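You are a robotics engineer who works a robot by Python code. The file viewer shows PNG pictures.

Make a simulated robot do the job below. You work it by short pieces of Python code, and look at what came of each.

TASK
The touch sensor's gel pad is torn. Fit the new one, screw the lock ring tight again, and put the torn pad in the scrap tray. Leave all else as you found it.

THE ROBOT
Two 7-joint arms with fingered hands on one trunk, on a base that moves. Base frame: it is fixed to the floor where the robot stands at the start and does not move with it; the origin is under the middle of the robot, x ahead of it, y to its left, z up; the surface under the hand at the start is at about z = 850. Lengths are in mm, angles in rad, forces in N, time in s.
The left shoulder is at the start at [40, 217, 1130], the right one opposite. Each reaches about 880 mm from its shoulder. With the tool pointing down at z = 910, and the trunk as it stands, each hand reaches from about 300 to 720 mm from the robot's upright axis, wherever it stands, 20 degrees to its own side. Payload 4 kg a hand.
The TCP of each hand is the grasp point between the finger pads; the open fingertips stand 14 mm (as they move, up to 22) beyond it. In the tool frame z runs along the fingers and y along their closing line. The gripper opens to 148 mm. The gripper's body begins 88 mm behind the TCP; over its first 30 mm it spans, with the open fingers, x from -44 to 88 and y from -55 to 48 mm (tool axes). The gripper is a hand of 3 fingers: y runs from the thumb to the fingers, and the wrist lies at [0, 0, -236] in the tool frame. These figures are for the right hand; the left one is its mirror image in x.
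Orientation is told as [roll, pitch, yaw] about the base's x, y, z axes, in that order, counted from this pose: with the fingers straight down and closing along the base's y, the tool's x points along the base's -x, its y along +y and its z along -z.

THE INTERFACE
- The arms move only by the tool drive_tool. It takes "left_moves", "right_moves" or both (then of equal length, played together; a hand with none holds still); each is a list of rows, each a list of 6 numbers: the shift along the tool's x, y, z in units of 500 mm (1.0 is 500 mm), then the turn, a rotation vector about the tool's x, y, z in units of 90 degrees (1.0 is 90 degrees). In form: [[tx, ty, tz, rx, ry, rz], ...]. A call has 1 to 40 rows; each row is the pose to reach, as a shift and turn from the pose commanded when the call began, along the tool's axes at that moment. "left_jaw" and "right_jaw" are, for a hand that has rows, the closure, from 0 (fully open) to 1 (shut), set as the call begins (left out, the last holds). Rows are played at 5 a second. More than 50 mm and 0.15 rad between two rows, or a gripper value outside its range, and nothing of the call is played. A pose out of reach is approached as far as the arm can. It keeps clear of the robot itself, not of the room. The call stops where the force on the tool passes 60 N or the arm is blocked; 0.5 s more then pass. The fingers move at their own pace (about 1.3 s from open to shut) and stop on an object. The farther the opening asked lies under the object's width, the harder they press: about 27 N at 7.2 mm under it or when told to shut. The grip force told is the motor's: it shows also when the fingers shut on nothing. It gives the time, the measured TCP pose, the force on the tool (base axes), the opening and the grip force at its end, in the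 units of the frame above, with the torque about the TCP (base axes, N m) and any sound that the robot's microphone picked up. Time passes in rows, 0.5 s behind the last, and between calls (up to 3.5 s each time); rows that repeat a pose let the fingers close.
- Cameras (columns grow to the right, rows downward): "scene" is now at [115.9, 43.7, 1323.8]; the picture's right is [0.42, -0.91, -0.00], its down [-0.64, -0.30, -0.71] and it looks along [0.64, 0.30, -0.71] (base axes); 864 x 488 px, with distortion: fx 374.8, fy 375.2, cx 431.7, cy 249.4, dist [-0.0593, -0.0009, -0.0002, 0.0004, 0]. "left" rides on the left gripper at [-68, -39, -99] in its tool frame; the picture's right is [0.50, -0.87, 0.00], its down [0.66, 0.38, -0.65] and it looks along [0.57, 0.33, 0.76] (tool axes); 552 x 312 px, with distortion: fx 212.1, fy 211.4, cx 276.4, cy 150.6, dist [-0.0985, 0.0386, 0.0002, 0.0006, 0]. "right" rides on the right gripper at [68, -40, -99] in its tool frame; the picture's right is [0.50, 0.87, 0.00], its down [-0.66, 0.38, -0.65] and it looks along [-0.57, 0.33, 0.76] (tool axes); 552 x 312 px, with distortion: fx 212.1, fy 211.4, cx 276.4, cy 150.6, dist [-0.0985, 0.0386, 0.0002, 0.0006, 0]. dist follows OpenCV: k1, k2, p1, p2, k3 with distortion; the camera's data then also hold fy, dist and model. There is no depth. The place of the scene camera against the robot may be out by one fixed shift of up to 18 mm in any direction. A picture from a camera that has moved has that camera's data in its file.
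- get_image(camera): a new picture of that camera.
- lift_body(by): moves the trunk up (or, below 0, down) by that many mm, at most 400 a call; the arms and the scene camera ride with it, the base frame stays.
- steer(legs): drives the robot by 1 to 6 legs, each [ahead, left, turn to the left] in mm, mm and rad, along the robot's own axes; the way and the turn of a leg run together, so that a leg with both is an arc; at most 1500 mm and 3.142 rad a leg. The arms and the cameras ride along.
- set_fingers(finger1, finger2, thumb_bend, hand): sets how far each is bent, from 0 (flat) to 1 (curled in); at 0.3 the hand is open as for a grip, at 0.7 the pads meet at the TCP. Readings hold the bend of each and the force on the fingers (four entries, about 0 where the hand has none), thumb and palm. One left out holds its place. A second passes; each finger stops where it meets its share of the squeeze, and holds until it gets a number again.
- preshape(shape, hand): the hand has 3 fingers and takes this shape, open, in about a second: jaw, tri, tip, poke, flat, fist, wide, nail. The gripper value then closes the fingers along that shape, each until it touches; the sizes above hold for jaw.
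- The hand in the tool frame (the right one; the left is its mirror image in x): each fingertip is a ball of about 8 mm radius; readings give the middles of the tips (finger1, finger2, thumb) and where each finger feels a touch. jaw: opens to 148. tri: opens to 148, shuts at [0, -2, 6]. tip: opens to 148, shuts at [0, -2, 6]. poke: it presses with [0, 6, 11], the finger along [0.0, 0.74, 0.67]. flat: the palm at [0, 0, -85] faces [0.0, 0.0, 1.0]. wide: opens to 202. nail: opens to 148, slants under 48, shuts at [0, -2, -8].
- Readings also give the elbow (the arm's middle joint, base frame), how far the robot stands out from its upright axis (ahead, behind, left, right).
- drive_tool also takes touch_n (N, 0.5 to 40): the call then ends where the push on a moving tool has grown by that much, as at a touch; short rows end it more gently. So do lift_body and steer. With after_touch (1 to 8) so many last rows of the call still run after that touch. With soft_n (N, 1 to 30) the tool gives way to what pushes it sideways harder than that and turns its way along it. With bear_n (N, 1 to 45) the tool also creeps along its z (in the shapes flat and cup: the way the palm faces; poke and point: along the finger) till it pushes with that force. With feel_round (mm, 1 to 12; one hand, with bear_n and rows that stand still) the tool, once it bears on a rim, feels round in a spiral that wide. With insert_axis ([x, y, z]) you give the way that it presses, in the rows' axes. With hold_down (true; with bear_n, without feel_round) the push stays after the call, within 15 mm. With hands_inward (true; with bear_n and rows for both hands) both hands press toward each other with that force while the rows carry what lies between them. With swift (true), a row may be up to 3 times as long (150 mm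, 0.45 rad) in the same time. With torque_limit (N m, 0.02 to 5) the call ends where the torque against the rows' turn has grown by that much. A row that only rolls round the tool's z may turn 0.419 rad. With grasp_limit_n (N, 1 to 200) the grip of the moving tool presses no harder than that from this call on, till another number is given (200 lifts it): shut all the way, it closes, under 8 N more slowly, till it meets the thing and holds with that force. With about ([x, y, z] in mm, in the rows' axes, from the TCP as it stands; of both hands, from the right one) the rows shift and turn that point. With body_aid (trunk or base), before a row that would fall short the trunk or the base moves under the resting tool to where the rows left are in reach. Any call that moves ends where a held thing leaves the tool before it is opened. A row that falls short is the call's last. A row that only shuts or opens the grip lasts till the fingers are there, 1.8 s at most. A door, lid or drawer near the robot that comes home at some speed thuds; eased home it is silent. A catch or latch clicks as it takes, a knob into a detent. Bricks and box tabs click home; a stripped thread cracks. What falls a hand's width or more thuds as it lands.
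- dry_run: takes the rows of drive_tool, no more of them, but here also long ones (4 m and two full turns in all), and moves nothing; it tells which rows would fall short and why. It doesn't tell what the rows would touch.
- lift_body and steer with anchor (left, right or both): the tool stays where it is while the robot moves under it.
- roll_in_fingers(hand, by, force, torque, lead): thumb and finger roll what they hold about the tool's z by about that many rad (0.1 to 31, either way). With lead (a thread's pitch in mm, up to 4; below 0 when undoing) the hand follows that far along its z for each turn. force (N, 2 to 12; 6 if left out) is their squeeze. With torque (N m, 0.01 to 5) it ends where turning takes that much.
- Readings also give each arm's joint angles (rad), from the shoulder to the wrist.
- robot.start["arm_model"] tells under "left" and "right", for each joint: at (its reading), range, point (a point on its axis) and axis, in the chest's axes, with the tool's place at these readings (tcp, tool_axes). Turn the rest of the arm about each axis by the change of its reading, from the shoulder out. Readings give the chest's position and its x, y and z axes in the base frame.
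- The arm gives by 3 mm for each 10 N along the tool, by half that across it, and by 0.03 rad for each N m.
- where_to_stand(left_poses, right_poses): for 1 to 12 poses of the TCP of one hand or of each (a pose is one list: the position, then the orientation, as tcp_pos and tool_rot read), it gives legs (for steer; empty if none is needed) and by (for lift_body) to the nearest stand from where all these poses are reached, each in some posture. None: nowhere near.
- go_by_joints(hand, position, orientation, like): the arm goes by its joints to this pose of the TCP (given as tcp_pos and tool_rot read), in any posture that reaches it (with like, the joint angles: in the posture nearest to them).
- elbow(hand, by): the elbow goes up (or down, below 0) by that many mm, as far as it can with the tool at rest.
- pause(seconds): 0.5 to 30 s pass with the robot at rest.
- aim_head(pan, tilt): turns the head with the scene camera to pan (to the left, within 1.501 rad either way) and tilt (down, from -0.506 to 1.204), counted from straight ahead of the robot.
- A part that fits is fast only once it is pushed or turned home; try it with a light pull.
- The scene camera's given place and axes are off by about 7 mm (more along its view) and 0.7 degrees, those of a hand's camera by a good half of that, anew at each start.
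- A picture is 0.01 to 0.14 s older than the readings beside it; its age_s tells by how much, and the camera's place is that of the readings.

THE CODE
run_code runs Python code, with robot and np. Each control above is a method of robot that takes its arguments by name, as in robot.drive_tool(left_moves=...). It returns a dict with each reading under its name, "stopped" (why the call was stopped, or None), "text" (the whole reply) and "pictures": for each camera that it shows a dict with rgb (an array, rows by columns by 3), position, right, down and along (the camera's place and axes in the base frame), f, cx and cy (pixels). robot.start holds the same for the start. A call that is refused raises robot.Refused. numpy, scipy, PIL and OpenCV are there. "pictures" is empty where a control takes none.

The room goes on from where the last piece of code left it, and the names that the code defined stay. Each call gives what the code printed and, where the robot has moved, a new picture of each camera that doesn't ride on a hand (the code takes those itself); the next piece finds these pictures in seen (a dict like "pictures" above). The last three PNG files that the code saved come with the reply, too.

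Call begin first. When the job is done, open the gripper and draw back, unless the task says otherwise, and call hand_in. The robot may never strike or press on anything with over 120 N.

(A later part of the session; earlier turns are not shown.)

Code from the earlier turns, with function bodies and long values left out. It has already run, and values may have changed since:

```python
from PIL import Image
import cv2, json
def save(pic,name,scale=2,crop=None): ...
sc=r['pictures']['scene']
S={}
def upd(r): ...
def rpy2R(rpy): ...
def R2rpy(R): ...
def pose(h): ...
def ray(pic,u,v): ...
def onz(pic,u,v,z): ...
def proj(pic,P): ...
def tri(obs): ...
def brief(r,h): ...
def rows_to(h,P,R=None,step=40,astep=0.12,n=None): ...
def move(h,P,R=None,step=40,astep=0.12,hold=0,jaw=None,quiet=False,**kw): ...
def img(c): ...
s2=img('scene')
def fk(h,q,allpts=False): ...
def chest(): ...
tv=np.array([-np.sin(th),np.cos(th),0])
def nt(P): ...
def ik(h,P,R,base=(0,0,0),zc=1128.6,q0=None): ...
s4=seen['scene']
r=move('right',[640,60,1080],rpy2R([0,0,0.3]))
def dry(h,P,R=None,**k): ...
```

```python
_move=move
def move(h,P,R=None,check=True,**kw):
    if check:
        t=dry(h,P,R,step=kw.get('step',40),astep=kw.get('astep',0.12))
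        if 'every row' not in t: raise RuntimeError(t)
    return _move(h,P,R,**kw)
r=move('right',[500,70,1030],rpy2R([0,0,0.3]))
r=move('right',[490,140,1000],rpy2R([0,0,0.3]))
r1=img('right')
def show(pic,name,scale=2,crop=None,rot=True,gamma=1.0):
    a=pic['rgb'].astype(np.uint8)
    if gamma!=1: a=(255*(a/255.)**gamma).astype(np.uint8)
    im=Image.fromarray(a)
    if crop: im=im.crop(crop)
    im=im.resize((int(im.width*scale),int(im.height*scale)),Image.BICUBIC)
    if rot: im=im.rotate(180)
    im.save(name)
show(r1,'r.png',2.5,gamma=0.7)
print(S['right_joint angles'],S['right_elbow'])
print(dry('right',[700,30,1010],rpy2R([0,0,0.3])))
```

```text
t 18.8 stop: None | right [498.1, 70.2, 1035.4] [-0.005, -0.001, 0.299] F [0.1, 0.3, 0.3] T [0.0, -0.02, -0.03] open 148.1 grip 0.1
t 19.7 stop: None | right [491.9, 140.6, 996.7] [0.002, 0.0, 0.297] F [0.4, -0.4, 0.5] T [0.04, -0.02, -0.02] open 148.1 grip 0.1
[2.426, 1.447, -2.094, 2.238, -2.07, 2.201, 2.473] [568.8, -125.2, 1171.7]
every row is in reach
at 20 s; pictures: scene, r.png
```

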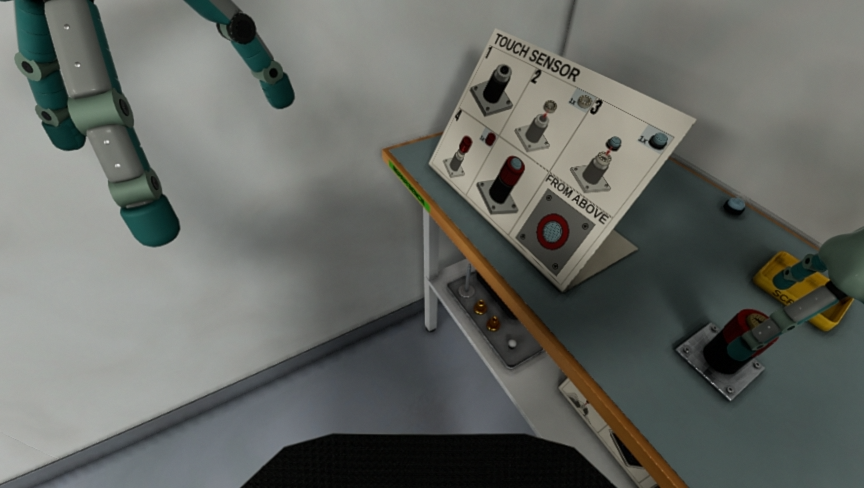

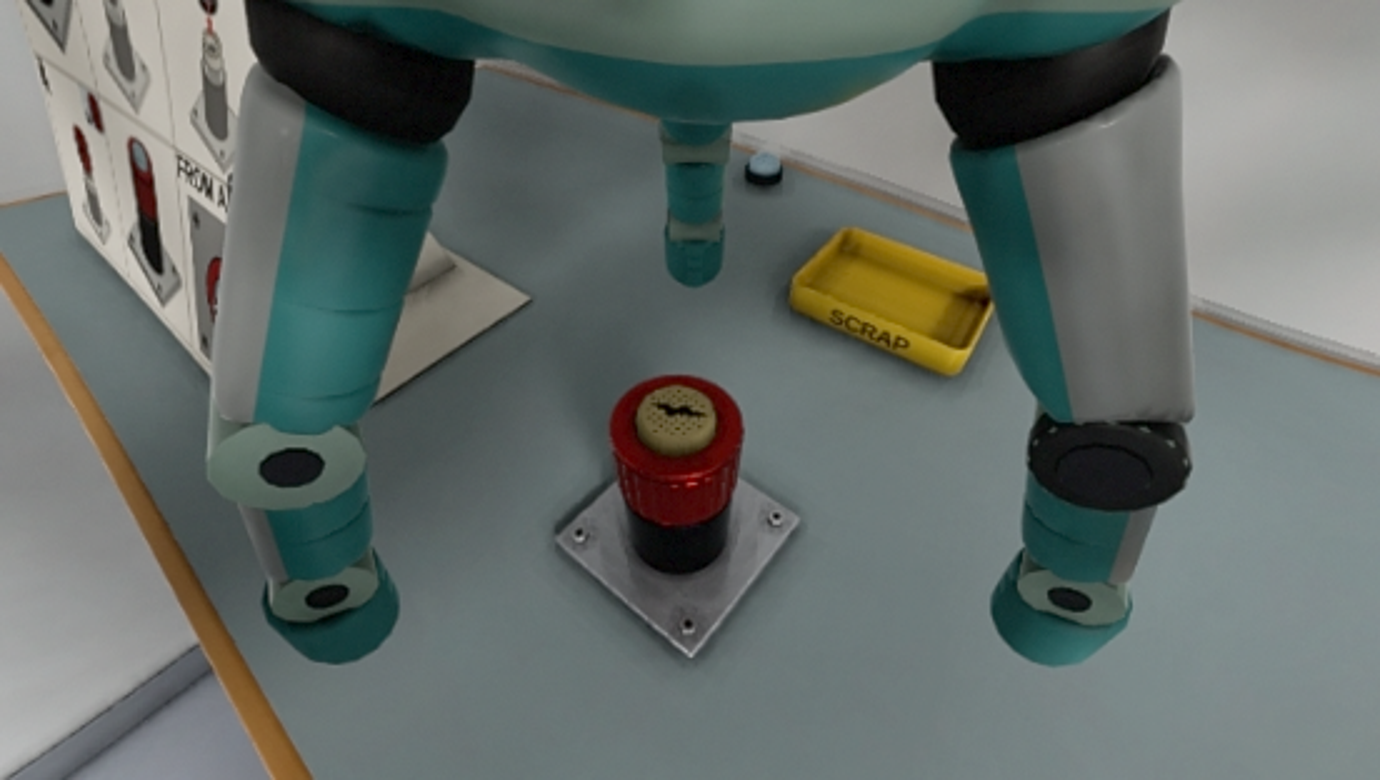

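```python
r=move('right',[490,100,1020],rpy2R([0,0,0.3]))
r=move('right',[700,10,1010],rpy2R([0,0,0.3]))
print(S['right_joint angles'],S['right_elbow'])
def steer_to(x,y,**kw):
    bx,by,hd=S['robot x, y, heading']; d=np.array([x-bx,y-by])
    a=d@[np.cos(hd),np.sin(hd)]; l_=d@[-np.sin(hd),np.cos(hd)]
    r=upd(robot.steer(legs=[[float(a),float(l_),0]],**kw)); print(r['stopped'],r['robot x, y, heading'],r['right_tcp_pos'],r['left_tcp_pos'],r['right_elbow']); return r
r=steer_to(32,315)
r=upd(robot.aim_head(pan=-0.95,tilt=0.7))
r2=img('right'); show(r2,'r.png',2.5,gamma=0.7)
```

```text
t 20.7 stop: None | right [491.7, 98.3, 1023.8] [0.007, -0.003, 0.299] F [0.2, -0.3, 0.1] T [-0.01, 0.01, 0.0] open 148.1 grip 0.0
t 22.7 stop: None | right [697.5, 9.9, 1006.2] [-0.006, 0.007, 0.302] F [1.6, 0.3, 0.2] T [-0.03, -0.01, 0.02] open 148.1 grip 0.1
[1.7, 1.716, -1.309, 1.6, -2.628, 2.583, 1.29] [546.4, -202.5, 1143.6]
None [36.9, 314.5, 1.185] [731.2, 319.6, 1006.8] [6.0, 677.8, 1216.0] [579.4, 108.2, 1139.3]
at 27 s; pictures: scene, r.png
```

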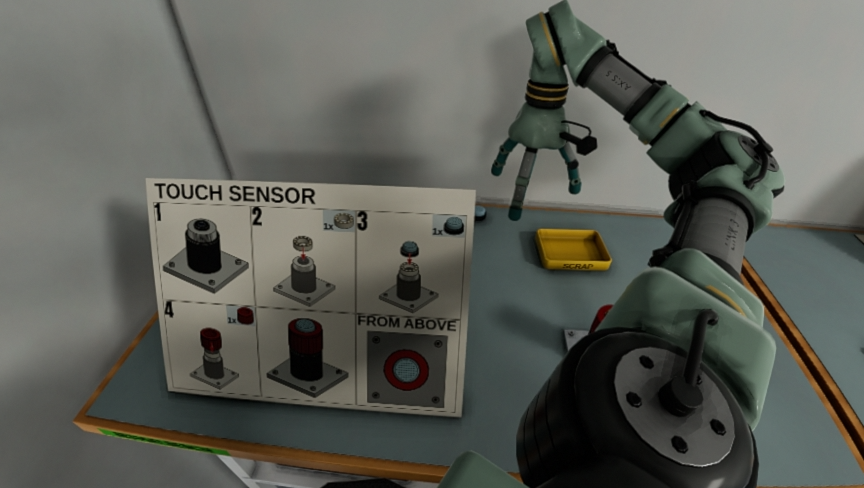

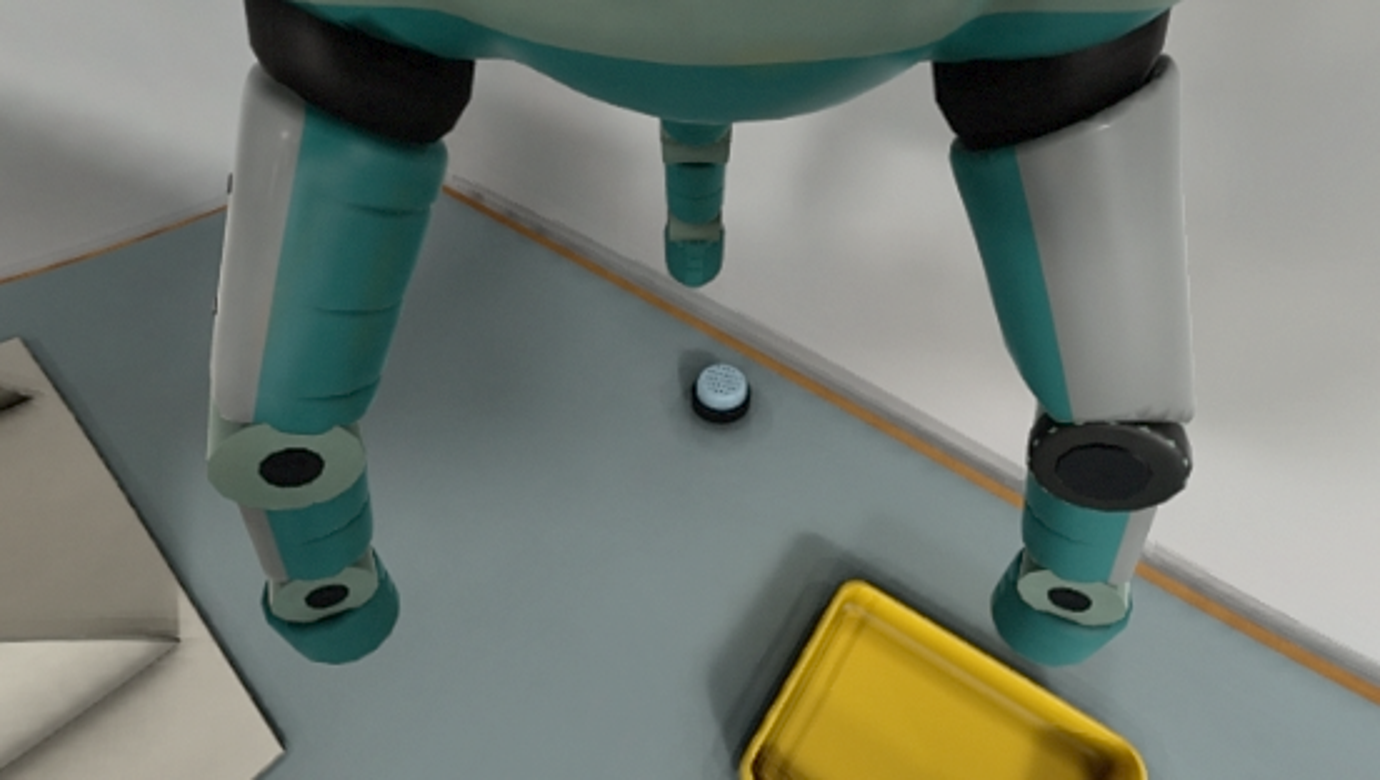

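```python
s5=seen['scene']
save(s5,'a.png',4,(140,170,485,425))
def ont(pic,u,v,t):
    o,d=ray(pic,u,v); return o+d*(t-o@tv)/(d@tv)
print('corner',nt(ont(s5,200,90,948)),nt(ont(s2,426,70,948)),nt(ont(s4,572,28,948)))
def unrot(x,y,s=2.5,crop=(0,0,552,312)):
    return crop[2]-x/s-0.5, crop[3]-y/s-0.5
print(tri([(r2,*unrot(722,381)),(r1,*unrot(764,160))]))
print(onz(r2,*unrot(721,401),855), nt(onz(r2,*unrot(721,401),855)))
print('back edge',nt(onz(r2,*unrot(1020,497),850)),nt(onz(r2,*unrot(450,188),850)))
u,v=unrot(721,394); show(r2,'r.png',16,(int(u)-25,int(v)-25,int(u)+25,int(v)+25),gamma=0.7)
```

```text
corner [ 989.2  948.  1083.3] [ 979.6  948.  1084.9] [ 994.3  948.  1010.2]
(array([844.12910078, 411.08059683, 865.0882716 ]), [0.7388525189355832, 0.7388525189354207])
[838.93490165 405.11186397 855.        ] [884.1 293.8 855. ]
back edge [939.4 120.4 850. ] [940.1 680.2 850. ]
at 27 s; pictures: a.png, r.png
```

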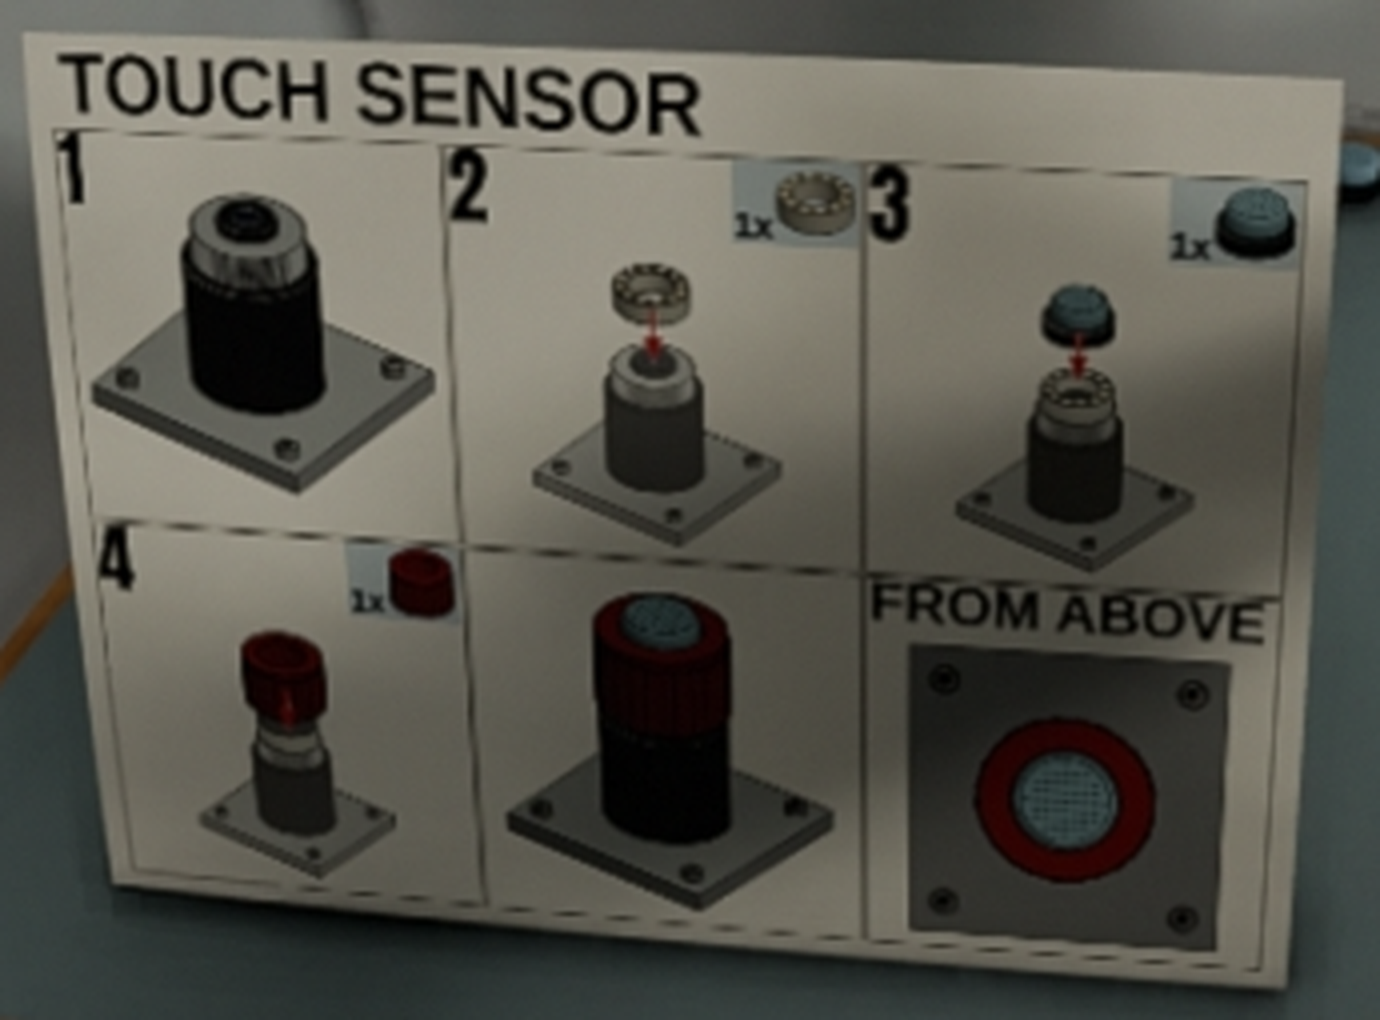

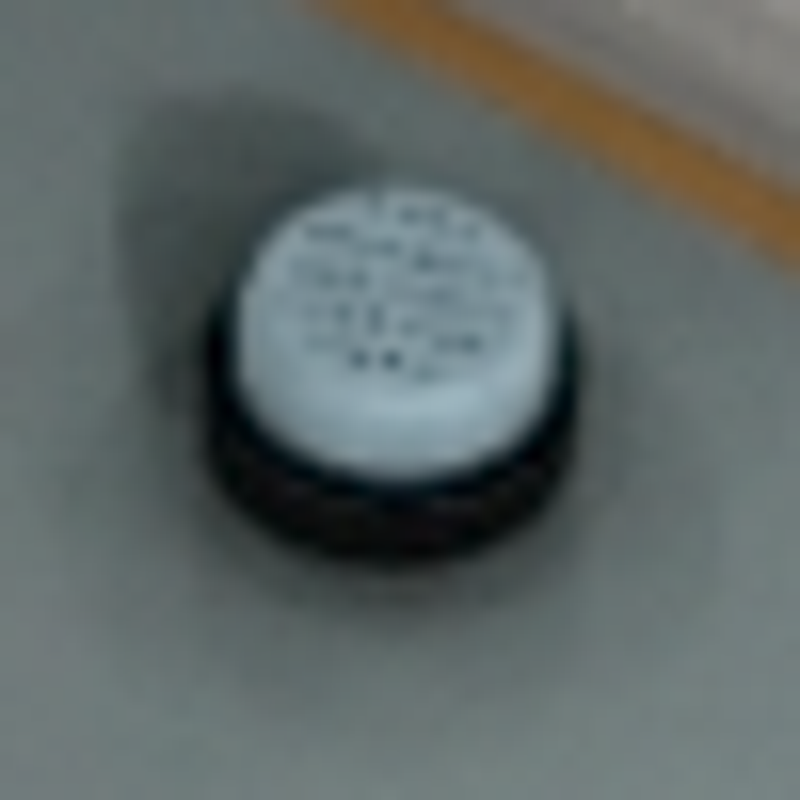

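```python
r=upd(robot.preshape(shape='tri',hand='right'))
Z=[0,0,0,0,0,0]
def jaw(h,j,n=3,**kw):
    r=upd(robot.drive_tool(**{h+'_moves':[Z]*n,h+'_jaw':j},**kw)); 
    print(j,'open',r[h+'_opening'],'grip',r[h+'_finger_force'],r[h+'_fingertips'],r[h+'_bend'],r[h+'_finger forces'],r['stopped']); return r
for j in (0.4,0.6,0.7,0.8):
    jaw('right',j)
r3=img('right'); show(r3,'r.png',2.5,gamma=0.7)
jaw('right',0.6)
print(S['text'])
```

```text
0.4 open 87.7 grip 0.0 [[44.6, 26.2, 6.0], [-44.0, 25.8, 6.2], [-0.2, -52.8, 5.5]] [0.47, 0.47, 0.46] [0.1, 0.1, 0.0, 0.1, 0.1, 0.0] None
0.6 open 58.1 grip 0.2 [[31.6, 19.4, 6.3], [-31.9, 17.4, 5.6], [-0.9, -37.6, 6.0]] [0.54, 0.54, 0.54] [0.0, 0.1, 0.0, 0.0, 0.1, 0.1] None
0.7 open 44.8 grip 0.0 [[26.3, 13.8, 6.3], [-26.4, 14.5, 4.0], [0.0, -29.9, 5.8]] [0.59, 0.58, 0.58] [0.1, 0.1, 0.0, 0.0, 0.1, 0.0] None
0.8 open 29.6 grip 0.1 [[19.5, 10.9, 6.7], [-18.8, 11.7, 6.3], [-0.1, -21.8, 5.9]] [0.62, 0.63, 0.62] [0.0, 0.0, 0.0, 0.1, 0.0, 0.0] None
0.6 open 59.2 grip 0.0 [[32.4, 19.1, 6.1], [-32.3, 18.9, 6.1], [-0.6, -38.2, 6.1]] [0.54, 0.54, 0.54] [0.0, 0.0, 0.0, 0.0, 0.0, 0.0] None
time: 35.5
left_tcp_pos: [5.8, 679.8, 1216.5]
left_tool_rot: [-0.001, -0.005, 2.087]
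left_force: [0.3, 0.4, -0.4]
left_mean force: [0.06, -0.25, -0.21]
left_torque: [-0.06, -0.01, -0.06]
left_opening: 148.0
left_finger_force: 0.0
left_shape: jaw
left_bend: [0.3, 0.3, 0.3]
left_finger forces: [0.1, 0.2, 0.0, 0.0, 0.0, 0.1]
left_fingertips: [[-71.0, 40.8, 6.5], [70.8, 40.7, 6.1], [-0.4, -82.2, 6.0]]
left_joint angles: [2.251, 0.648, -1.34, 1.901, -1.801, 2.513, -0.195]
left_elbow: [-247.4, 724.7, 1336.5]
right_tcp_pos: [730.8, 318.9, 1005.5]
right_tool_rot: [-0.005, 0.008, 0.297]
right_force: [0.3, 0.7, 0.3]
right_mean force: [0.14, -0.17, 0.16]
right_torque: [-0.03, -0.01, -0.02]
right_opening: 59.2
right_finger_force: 0.0
right_shape: tri
right_bend: [0.54, 0.54, 0.54]
right_finger forces: [0.0, 0.0, 0.0, 0.0, 0.0, 0.0]
right_fingertips: [[32.4, 19.1, 6.1], [-32.3, 18.9, 6.1], [-0.6, -38.2, 6.1]]
right_joint angles: [1.702, 1.716, -1.312, 1.602, -2.623, 2.578, 1.295]
right_elbow: [579.4, 108.2, 1139.3]
right joints allow a turn about the tool's z of: [1.745, -4.538]
trunk travel left (down, up): [-306.0, 199.0]
robot x, y, heading: [36.9, 314.4, 1.185]
stands out: [430.0, 276.0, 481.0, 699.0]
chest position: [36.2, 316.9, 1135.7]
chest axes: [[0.378, 0.9258, -0.0027], [-0.9258, 0.378, 0.0016], [0.0025, 0.0019, 1.0]]
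head pan, tilt: [-0.951, 0.702]
at 36 s; pictures: scene, r.png
```

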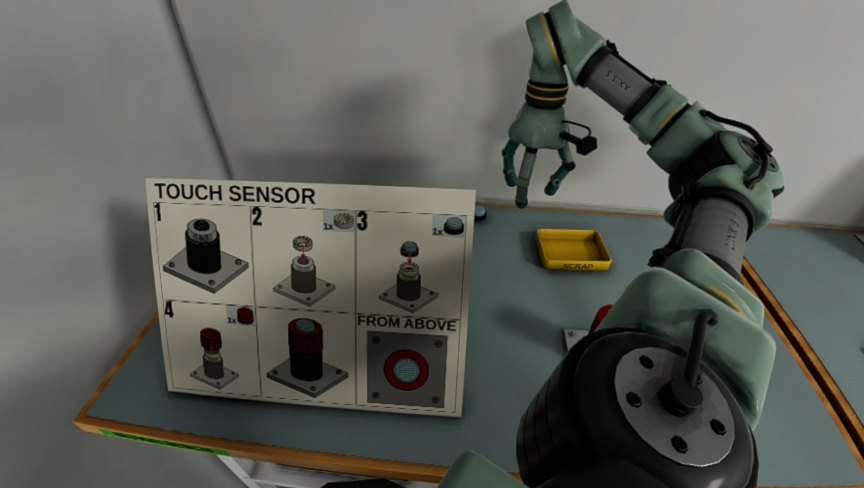

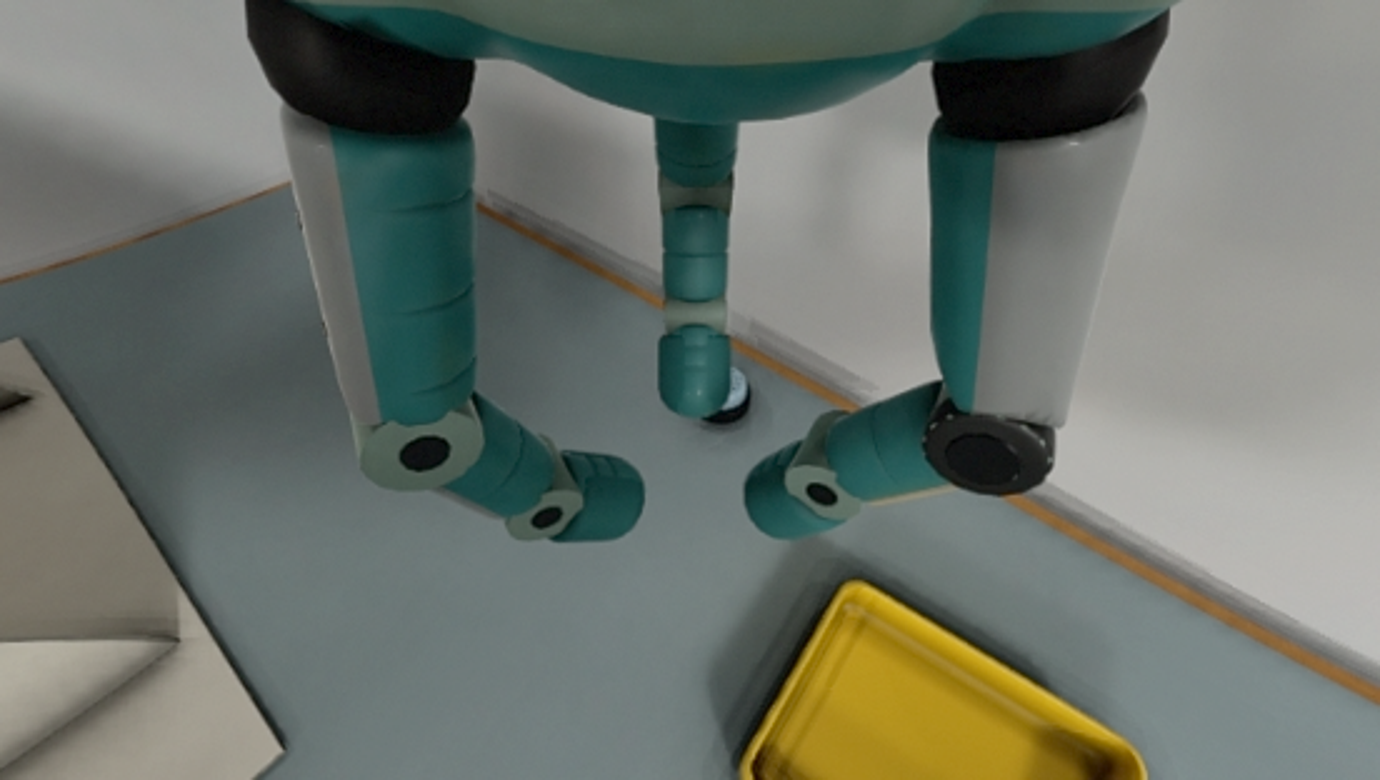

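```python
Rg=rpy2R([0,0,0.3])
print(dry('right',[838,405,865],Rg))
r=move('right',[800,370,930],Rg,hold=3)
r4=img('right')
r=move('right',[836,403,910],Rg,hold=3)
r5=img('right'); 
show(r4,'a.png',2.5,gamma=0.7);show(r5,'r.png',2.5,gamma=0.7)
print(S['right_joint angles'],S['right_elbow'],S['chest position'])
```

```text
every row is in reach
t 37.1 stop: None | right [800.7, 371.1, 933.4] [0.002, -0.002, 0.297] F [0.3, -0.2, -0.4] T [0.0, 0.03, 0.01] open 59.2 grip 0.0
t 38.4 stop: None | right [836.4, 402.1, 907.1] [0.002, -0.002, 0.297] F [0.8, 0.5, 0.6] T [-0.02, -0.01, 0.03] open 59.2 grip 0.0
[1.578, 1.381, -1.536, 0.969, -2.232, 1.955, 1.405] [614.1, 226.6, 1137.8] [35.8, 317.1, 1135.1]
at 38 s; pictures: scene, a.png, r.png
```

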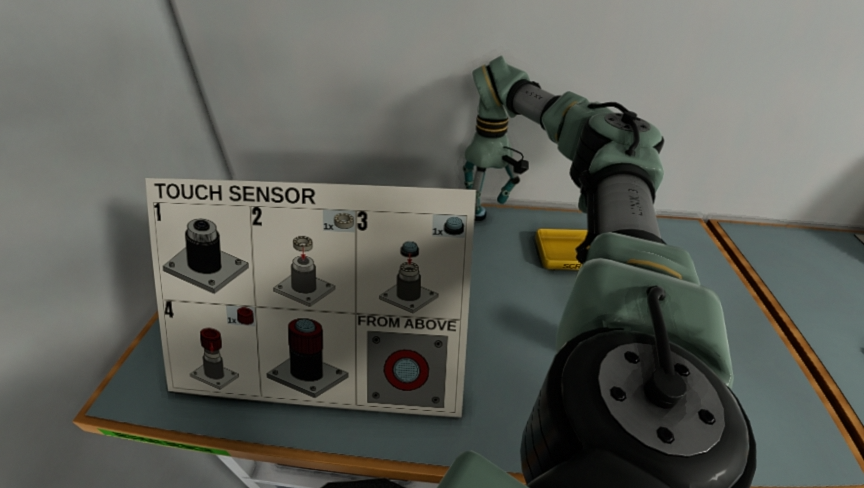

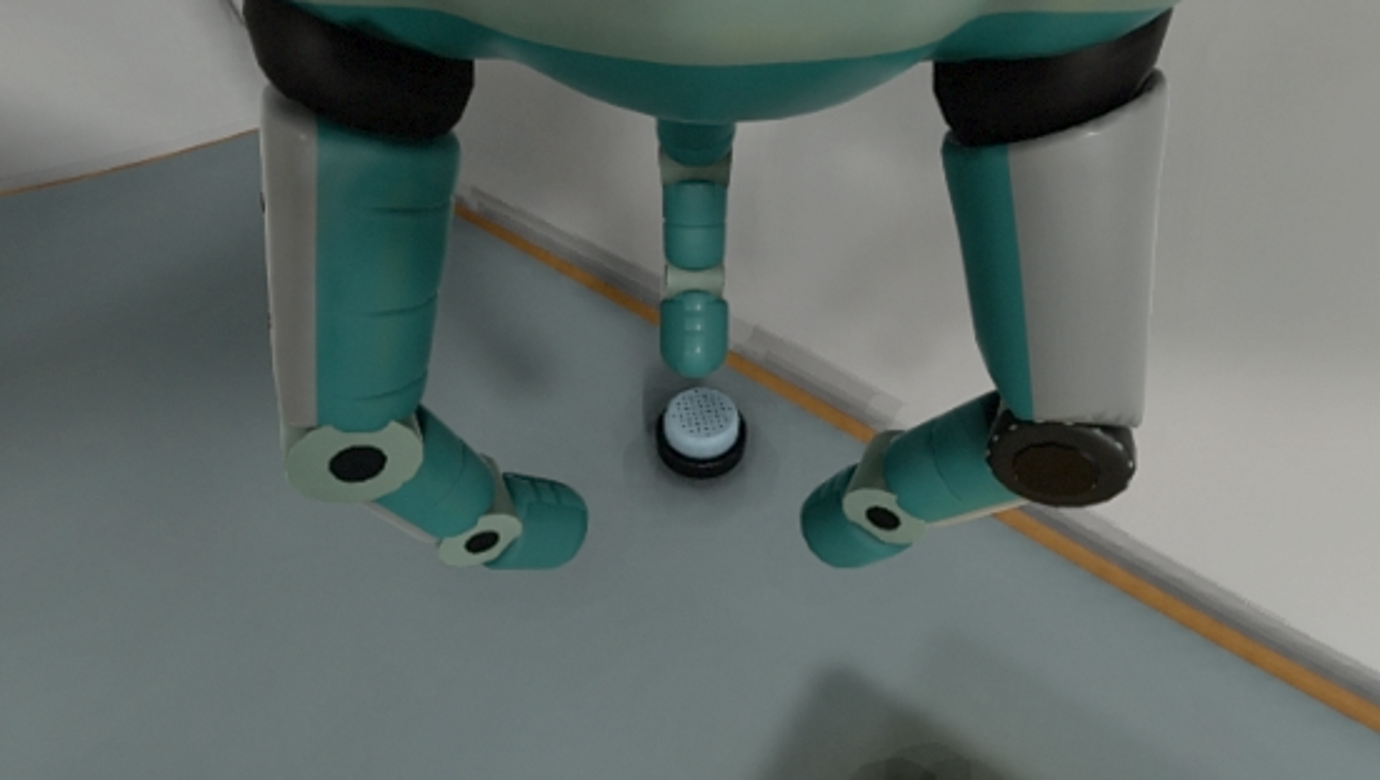

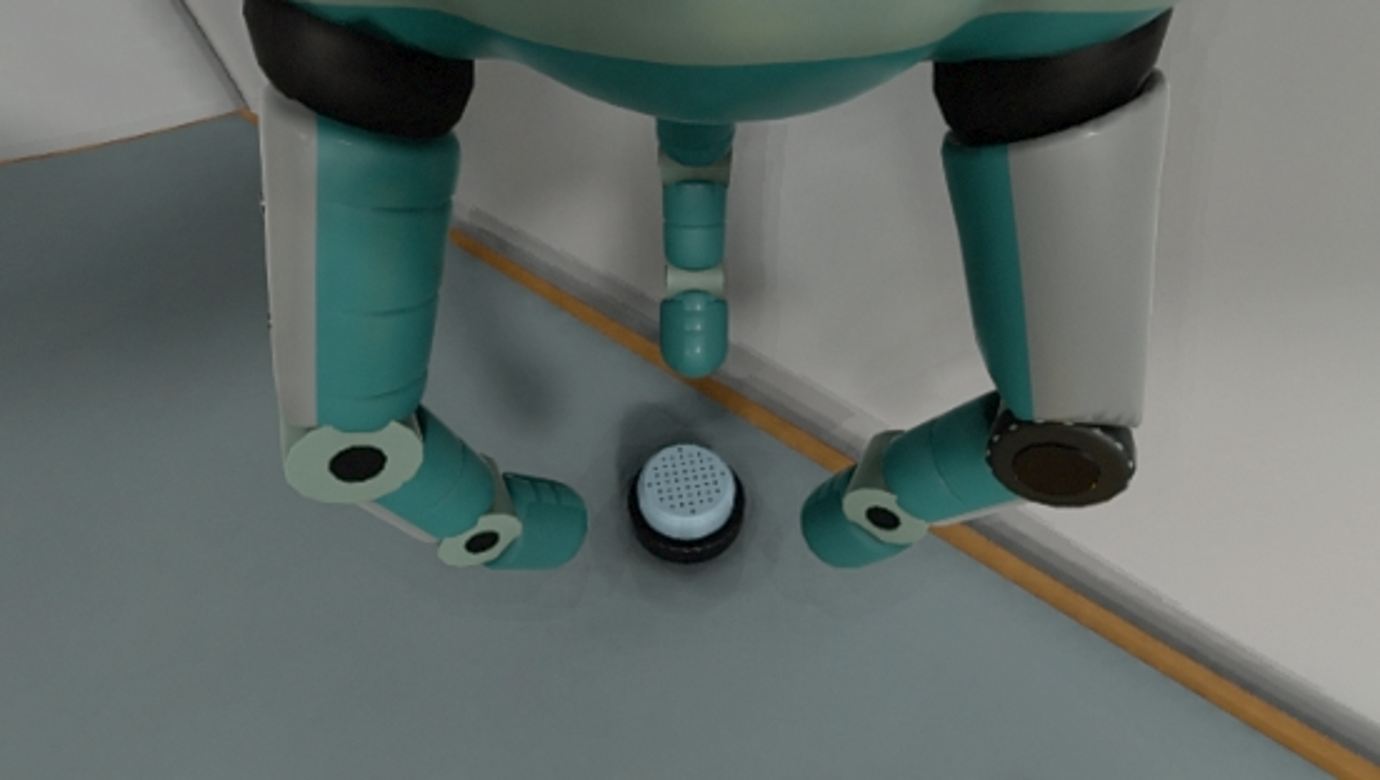

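```python
print(tri([(r2,*unrot(722,381)),(r4,*unrot(701.5,413)),(r5,*unrot(686,480.5))]))
def circ(c,rad,n=72,ax=None):
    a=np.linspace(0,2*np.pi,n+1); return np.array(c)+rad*np.stack([np.cos(a),np.sin(a),0*a],1)
def overlay(pic,curves,name,center=None,half=40,scale=10,gamma=0.7,rot=True):
    a=(255*(pic['rgb']/255.)**gamma).astype(np.uint8)
    if center is None: center=proj(pic,np.mean(curves[0],0))[0]
    elif len(center)==3: center=proj(pic,center)[0]
    x0,y0=int(center[0])-half,int(center[1])-half
    im=np.array(Image.fromarray(a).crop((x0,y0,x0+2*half,y0+2*half)).resize((2*half*scale,2*half*scale),Image.BICUBIC)).copy()
    cols=[(255,0,0),(0,255,0),(255,255,0),(0,255,255),(255,0,255),(255,128,0),(255,255,255)]
    for i,cv in enumerate(curves):
        p=(proj(pic,cv)-[x0,y0]+0.5)*scale-0.5
        cv2.polylines(im,[p.round().astype(np.int32)],False,cols[i%7],1,cv2.LINE_AA)
    if rot: im=im[::-1,::-1]
    if name: Image.fromarray(im).save(name)
    return im
P,_=tri([(r2,*unrot(722,381)),(r4,*unrot(701.5,413)),(r5,*unrot(686,480.5))])
cs=[circ(P,12),circ([P[0],P[1],P[2]-10],17.5),circ([P[0],P[1],P[2]-18],17.5)]
Image.fromarray(np.hstack([overlay(p,cs,None,half=35) for p in (r4,r5)])).save('a.png')
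```

```text
(array([842.64993235, 409.85738599, 867.32103932]), [0.8175873179316886, 0.23839972159323514, 0.6175470634808267])
at 38 s; pictures: a.png
```

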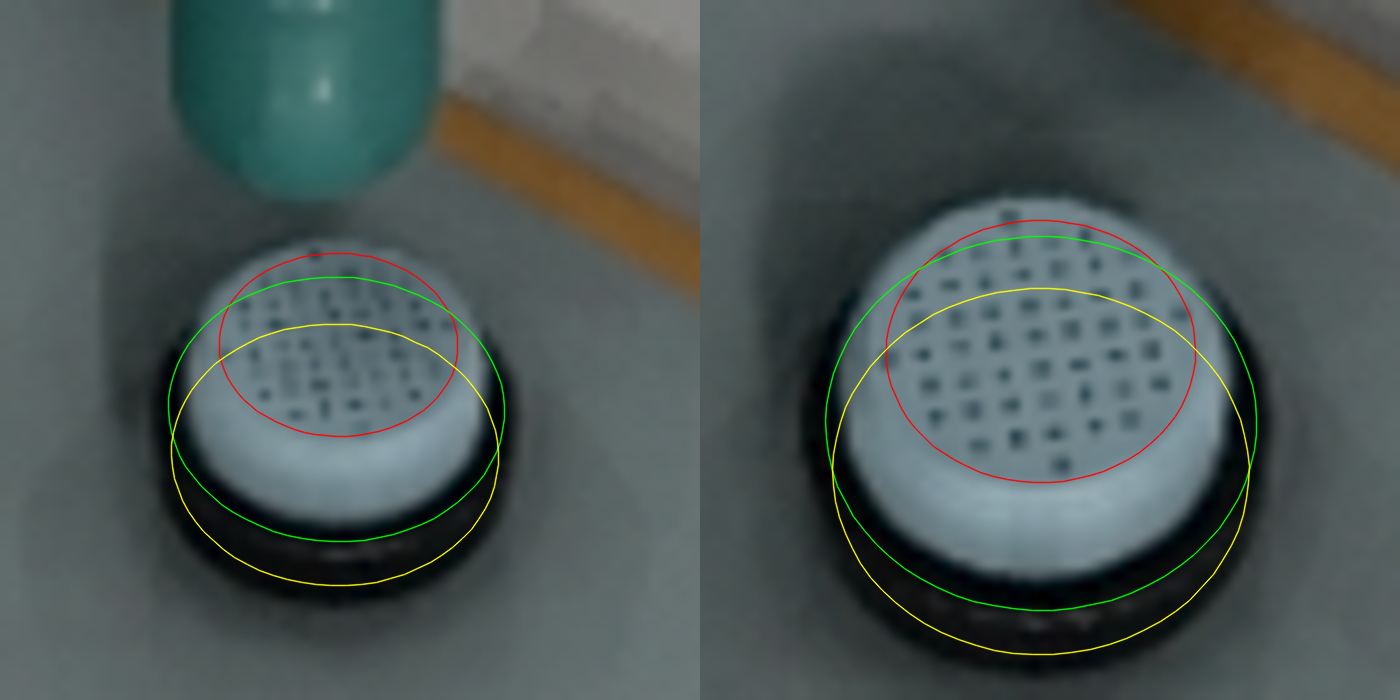

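```python
r=move('right',[842,409.5,880],Rg,hold=3,step=15)
r=move('right',[842,409.5,856],Rg,step=3,touch_n=3)
print(r['text'][:200]); print(r['right_finger forces'],r['right_fingertips'])
r=upd(robot.pause(seconds=0.5)); brief(r,'right'); print(r['right_mean force'])
r6=img('right'); show(r6,'r.png',2.5,gamma=0.7)
```

```text
t 40.2 stop: None | right [841.4, 410.5, 882.1] [-0.002, -0.001, 0.307] F [-0.4, 0.5, 0.5] T [0.02, 0.02, -0.01] open 59.2 grip 0.0
t 42.2 stop: stopped in row 8 (right hand): the force on the tool changed by as much as was asked; the commanded pose now lies on the row's line, as far along as the tool got | right [840.1, 408.5, 864.5] [-0.001, 0.002, 0.297] F [0.3, 0.9, 0.8] T [0.0, 0.01, -0.02] open 59.3 grip 0.1
time: 42.2
left_tcp_pos: [6.3, 680.0, 1216.5]
left_tool_rot: [0.001, -0.005, 2.087]
left_force: [-0.4, -0.3, -0.6]
left_torque: [-0.03, 0.05, 0.02]
left_opening: 148.0
left_finger_force: 0.0
left_shap
[0.0, 0.7, 0.0, 0.1, 0.0, 0.0] [[32.4, 19.1, 6.1], [-31.9, 18.3, 5.8], [-0.6, -38.2, 6.1]]
t 42.8 stop: None | right [839.9, 408.2, 864.6] [-0.001, 0.002, 0.297] F [-0.1, 0.5, 0.1] T [0.03, -0.03, 0.0] open 59.9 grip 0.2
[0.15, -0.15, 0.71]
at 43 s; pictures: scene, r.png
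```

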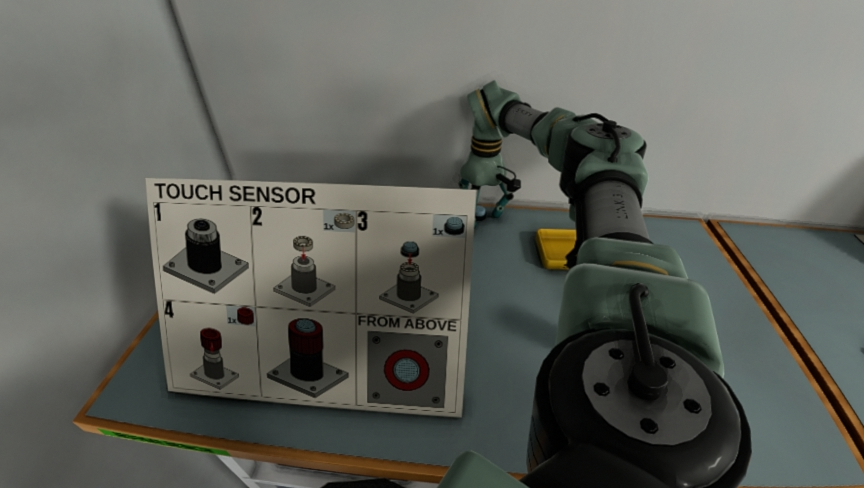

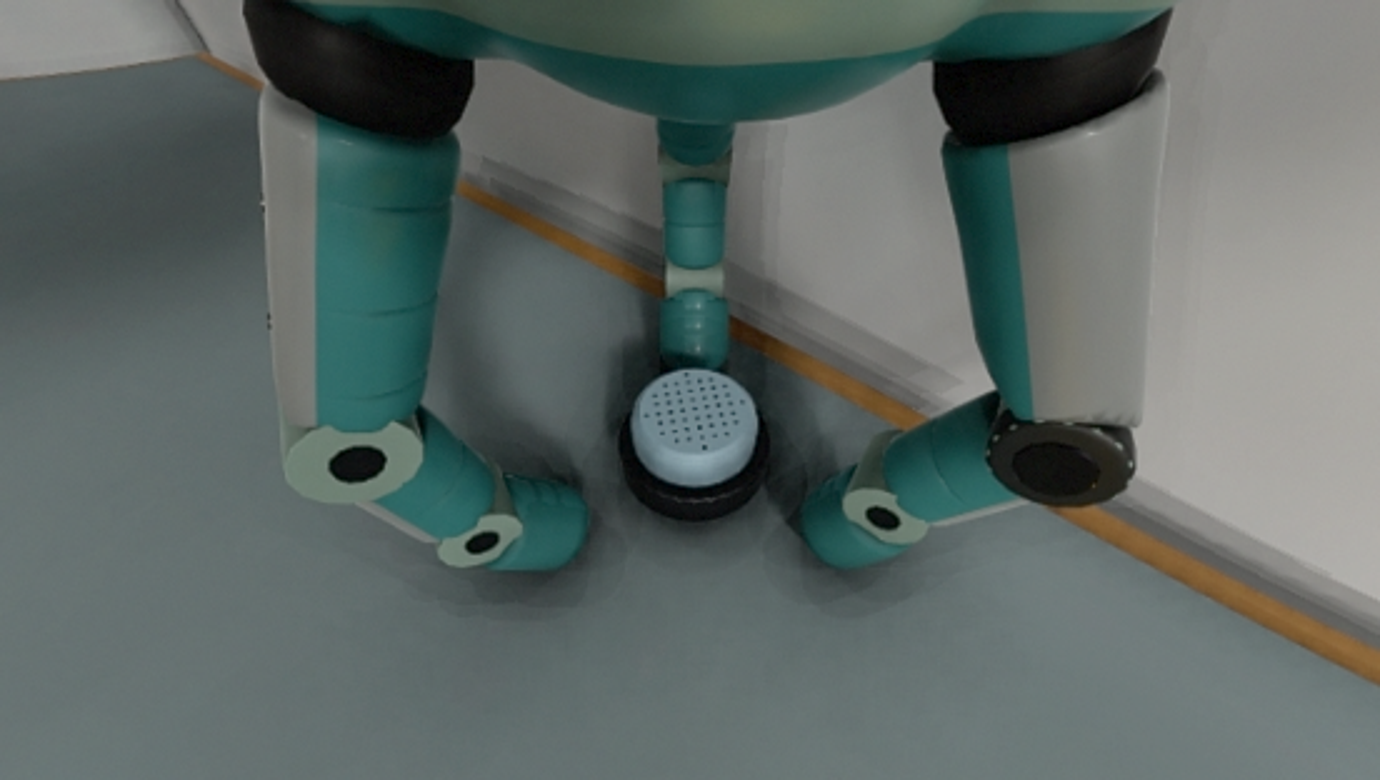

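```python
r=jaw('right',1.0,n=10,grasp_limit_n=6); brief(r,'right')
print({k:v for k,v in r.items() if 'touch' in k})
r7=img('right'); show(r7,'r.png',6,(200,70,352,200),gamma=0.7)
```

```text
1.0 open 36.2 grip 6.1 [[20.7, 11.8, 5.3], [-21.6, 11.8, 4.7], [-0.3, -24.5, 5.2]] [0.62, 0.61, 0.6] [4.9, 4.7, 0.0, 0.1, 4.5, 0.1] None
t 46.1 stop: None | right [840.0, 408.3, 864.4] [-0.001, 0.002, 0.297] F [-0.1, 0.1, 0.9] T [-0.02, 0.02, 0.02] open 36.2 grip 6.1
{'right_touch': [[16.0, 8.5, 4.3], [-16.2, 9.2, 4.4], [0.2, -18.7, 5.0]]}
at 46 s; pictures: scene, r.png
```

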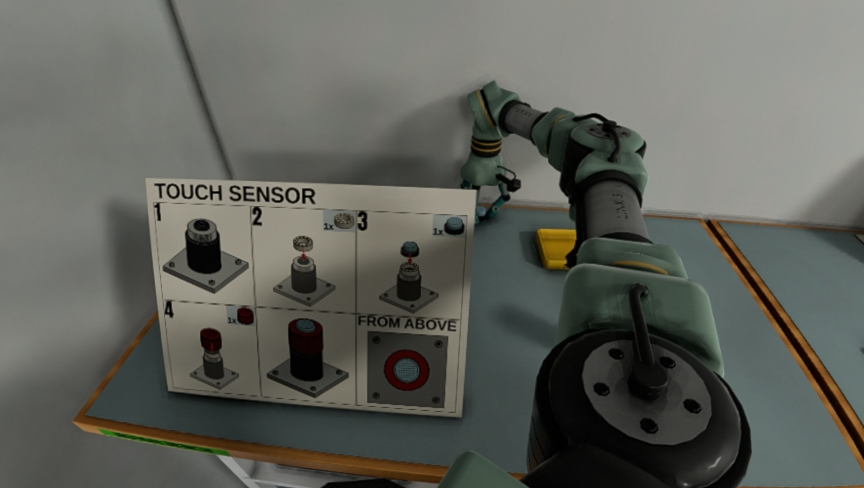

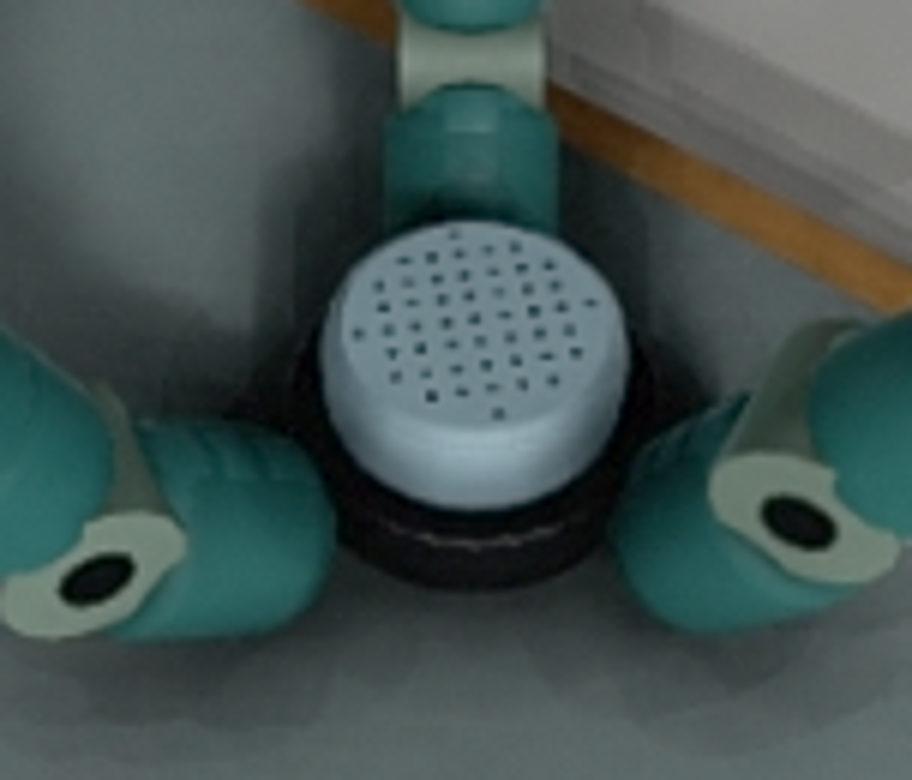

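```python
r=move('right',[840,408,885],step=5,hold=3)
print(r['right_touch'],r['right_finger forces'])
r8=img('right'); show(r8,'r.png',6,(200,70,352,200),gamma=0.7)
```

```text
t 47.8 stop: None | right [841.1, 410.5, 886.7] [-0.001, 0.002, 0.297] F [-0.1, -0.6, 0.2] T [-0.04, 0.01, 0.02] open 36.2 grip 6.3
[[16.6, 9.0, 4.6], [-17.6, 9.4, 4.8], [1.1, -19.0, 5.1]] [4.8, 4.8, 0.1, 0.0, 4.5, 0.1]
at 48 s; pictures: scene, r.png
```

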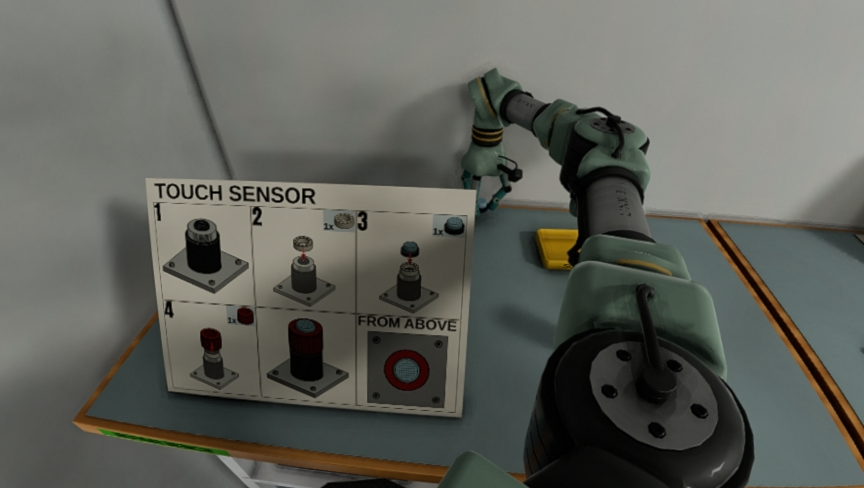

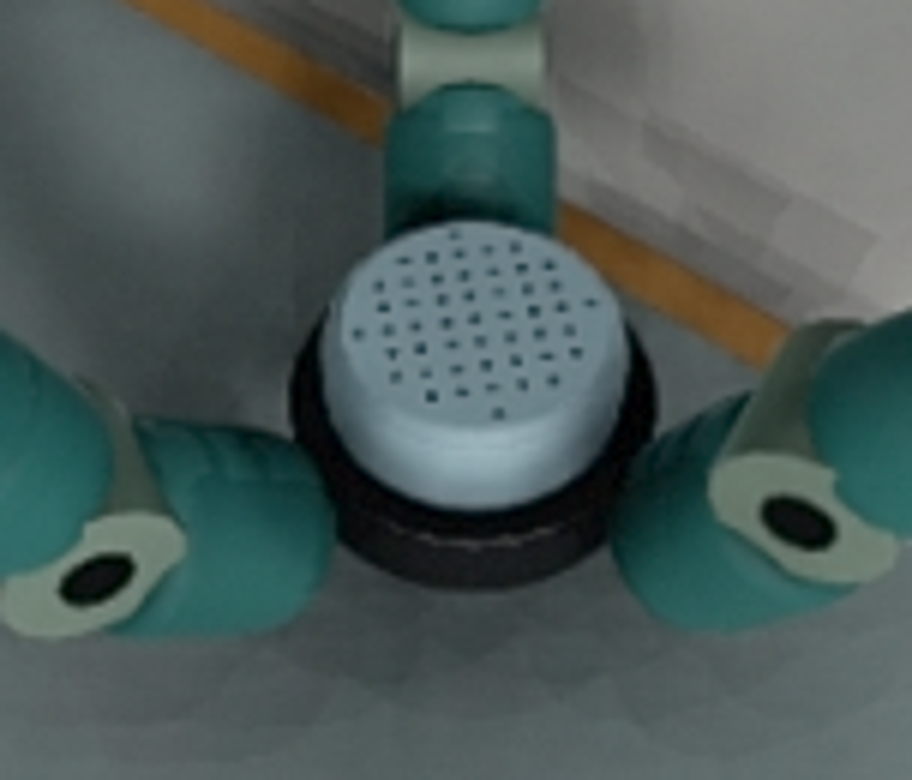

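```python
r=move('right',[820,390,960],Rg,step=25)
r=move('right',[720,310,1000],Rg,step=25,hold=2)
r=steer_to(38,165)
print(S['right_opening'],S['right_finger forces'])
r=move('right',[620,110,1000],Rg,step=25,hold=2)
print(S['right_joint angles'])
r=upd(robot.steer(legs=[[0,0,-1.056]],anchor='right')); brief(r,'right'); print(r['robot x, y, heading'],r['right_joint angles'],r['right_elbow'],r['left_tcp_pos'],r['left_elbow'])
r=upd(robot.aim_head(pan=-0.1,tilt=0.8))
```

```text
t 49.1 stop: None | right [820.3, 387.7, 959.9] [-0.001, 0.0, 0.297] F [-0.8, 0.4, -1.1] T [0.03, 0.0, 0.0] open 36.2 grip 6.0
t 51.0 stop: None | right [721.4, 310.6, 998.6] [-0.002, 0.003, 0.305] F [0.4, -0.7, -0.4] T [-0.01, -0.01, 0.0] open 36.4 grip 6.1
None [33.8, 162.5, 1.183] [724.9, 160.0, 996.6] [7.7, 528.8, 1217.8] [576.0, -54.1, 1132.6]
36.4 [4.6, 4.9, 0.0, 0.1, 4.6, 0.1]
t 54.6 stop: None | right [619.9, 111.7, 1003.3] [-0.001, 0.001, 0.296] F [0.2, -0.3, -0.2] T [0.01, 0.01, -0.02] open 36.0 grip 6.5
[1.525, 2.03, -1.161, 2.091, -2.278, 2.402, 1.644]
t 63.5 stop: None | right [620.6, 98.3, 1003.6] [-0.004, -0.001, 0.277] F [0.3, -0.5, -0.8] T [0.0, 0.02, 0.02] open 36.0 grip 6.0
[34.1, 162.9, 0.103] [1.611, 0.391, -1.295, 1.347, -2.494, 2.367, 1.468] [455.0, -119.9, 1166.7] [343.4, 364.5, 1217.4] [267.7, 607.7, 1336.1]
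at 65 s; pictures: scene
```

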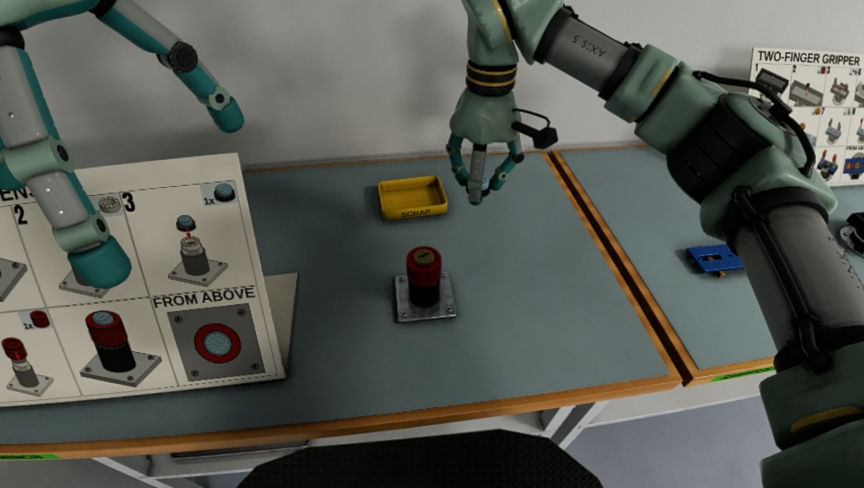

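```python
r=move('right',[580,40,885],Rg,step=25,hold=3)
r=move('right',[580,40,858],Rg,step=2,touch_n=2)
r=upd(robot.pause(seconds=0.5)); brief(r,'right'); print(r['right_mean force'],r['right_finger forces'])
r9=img('right'); show(r9,'r.png',6,(200,70,352,200),gamma=0.7)
```

```text
t 67.9 stop: None | right [577.8, 35.9, 884.1] [0.002, -0.006, 0.294] F [0.0, 1.0, -0.4] T [0.02, 0.02, -0.03] open 35.7 grip 5.7
t 71.0 stop: stopped in row 13 (right hand): the force on the tool changed by as much as was asked; the commanded pose now lies on the row's line, as far along as the tool got | right [579.1, 40.3, 864.5] [-0.004, 0.004, 0.303] F [-0.1, 0.2, 1.5] T [-0.01, 0.0, 0.03] open 35.5 grip 5.5
t 71.5 stop: None | right [579.1, 40.3, 864.5] [-0.005, 0.002, 0.303] F [-0.3, 0.5, 0.6] T [0.02, 0.08, -0.01] open 35.5 grip 5.8
[-0.28, -0.06, 0.52] [6.0, 4.9, 0.0, 0.0, 4.7, 0.0]
at 72 s; pictures: scene, r.png
```

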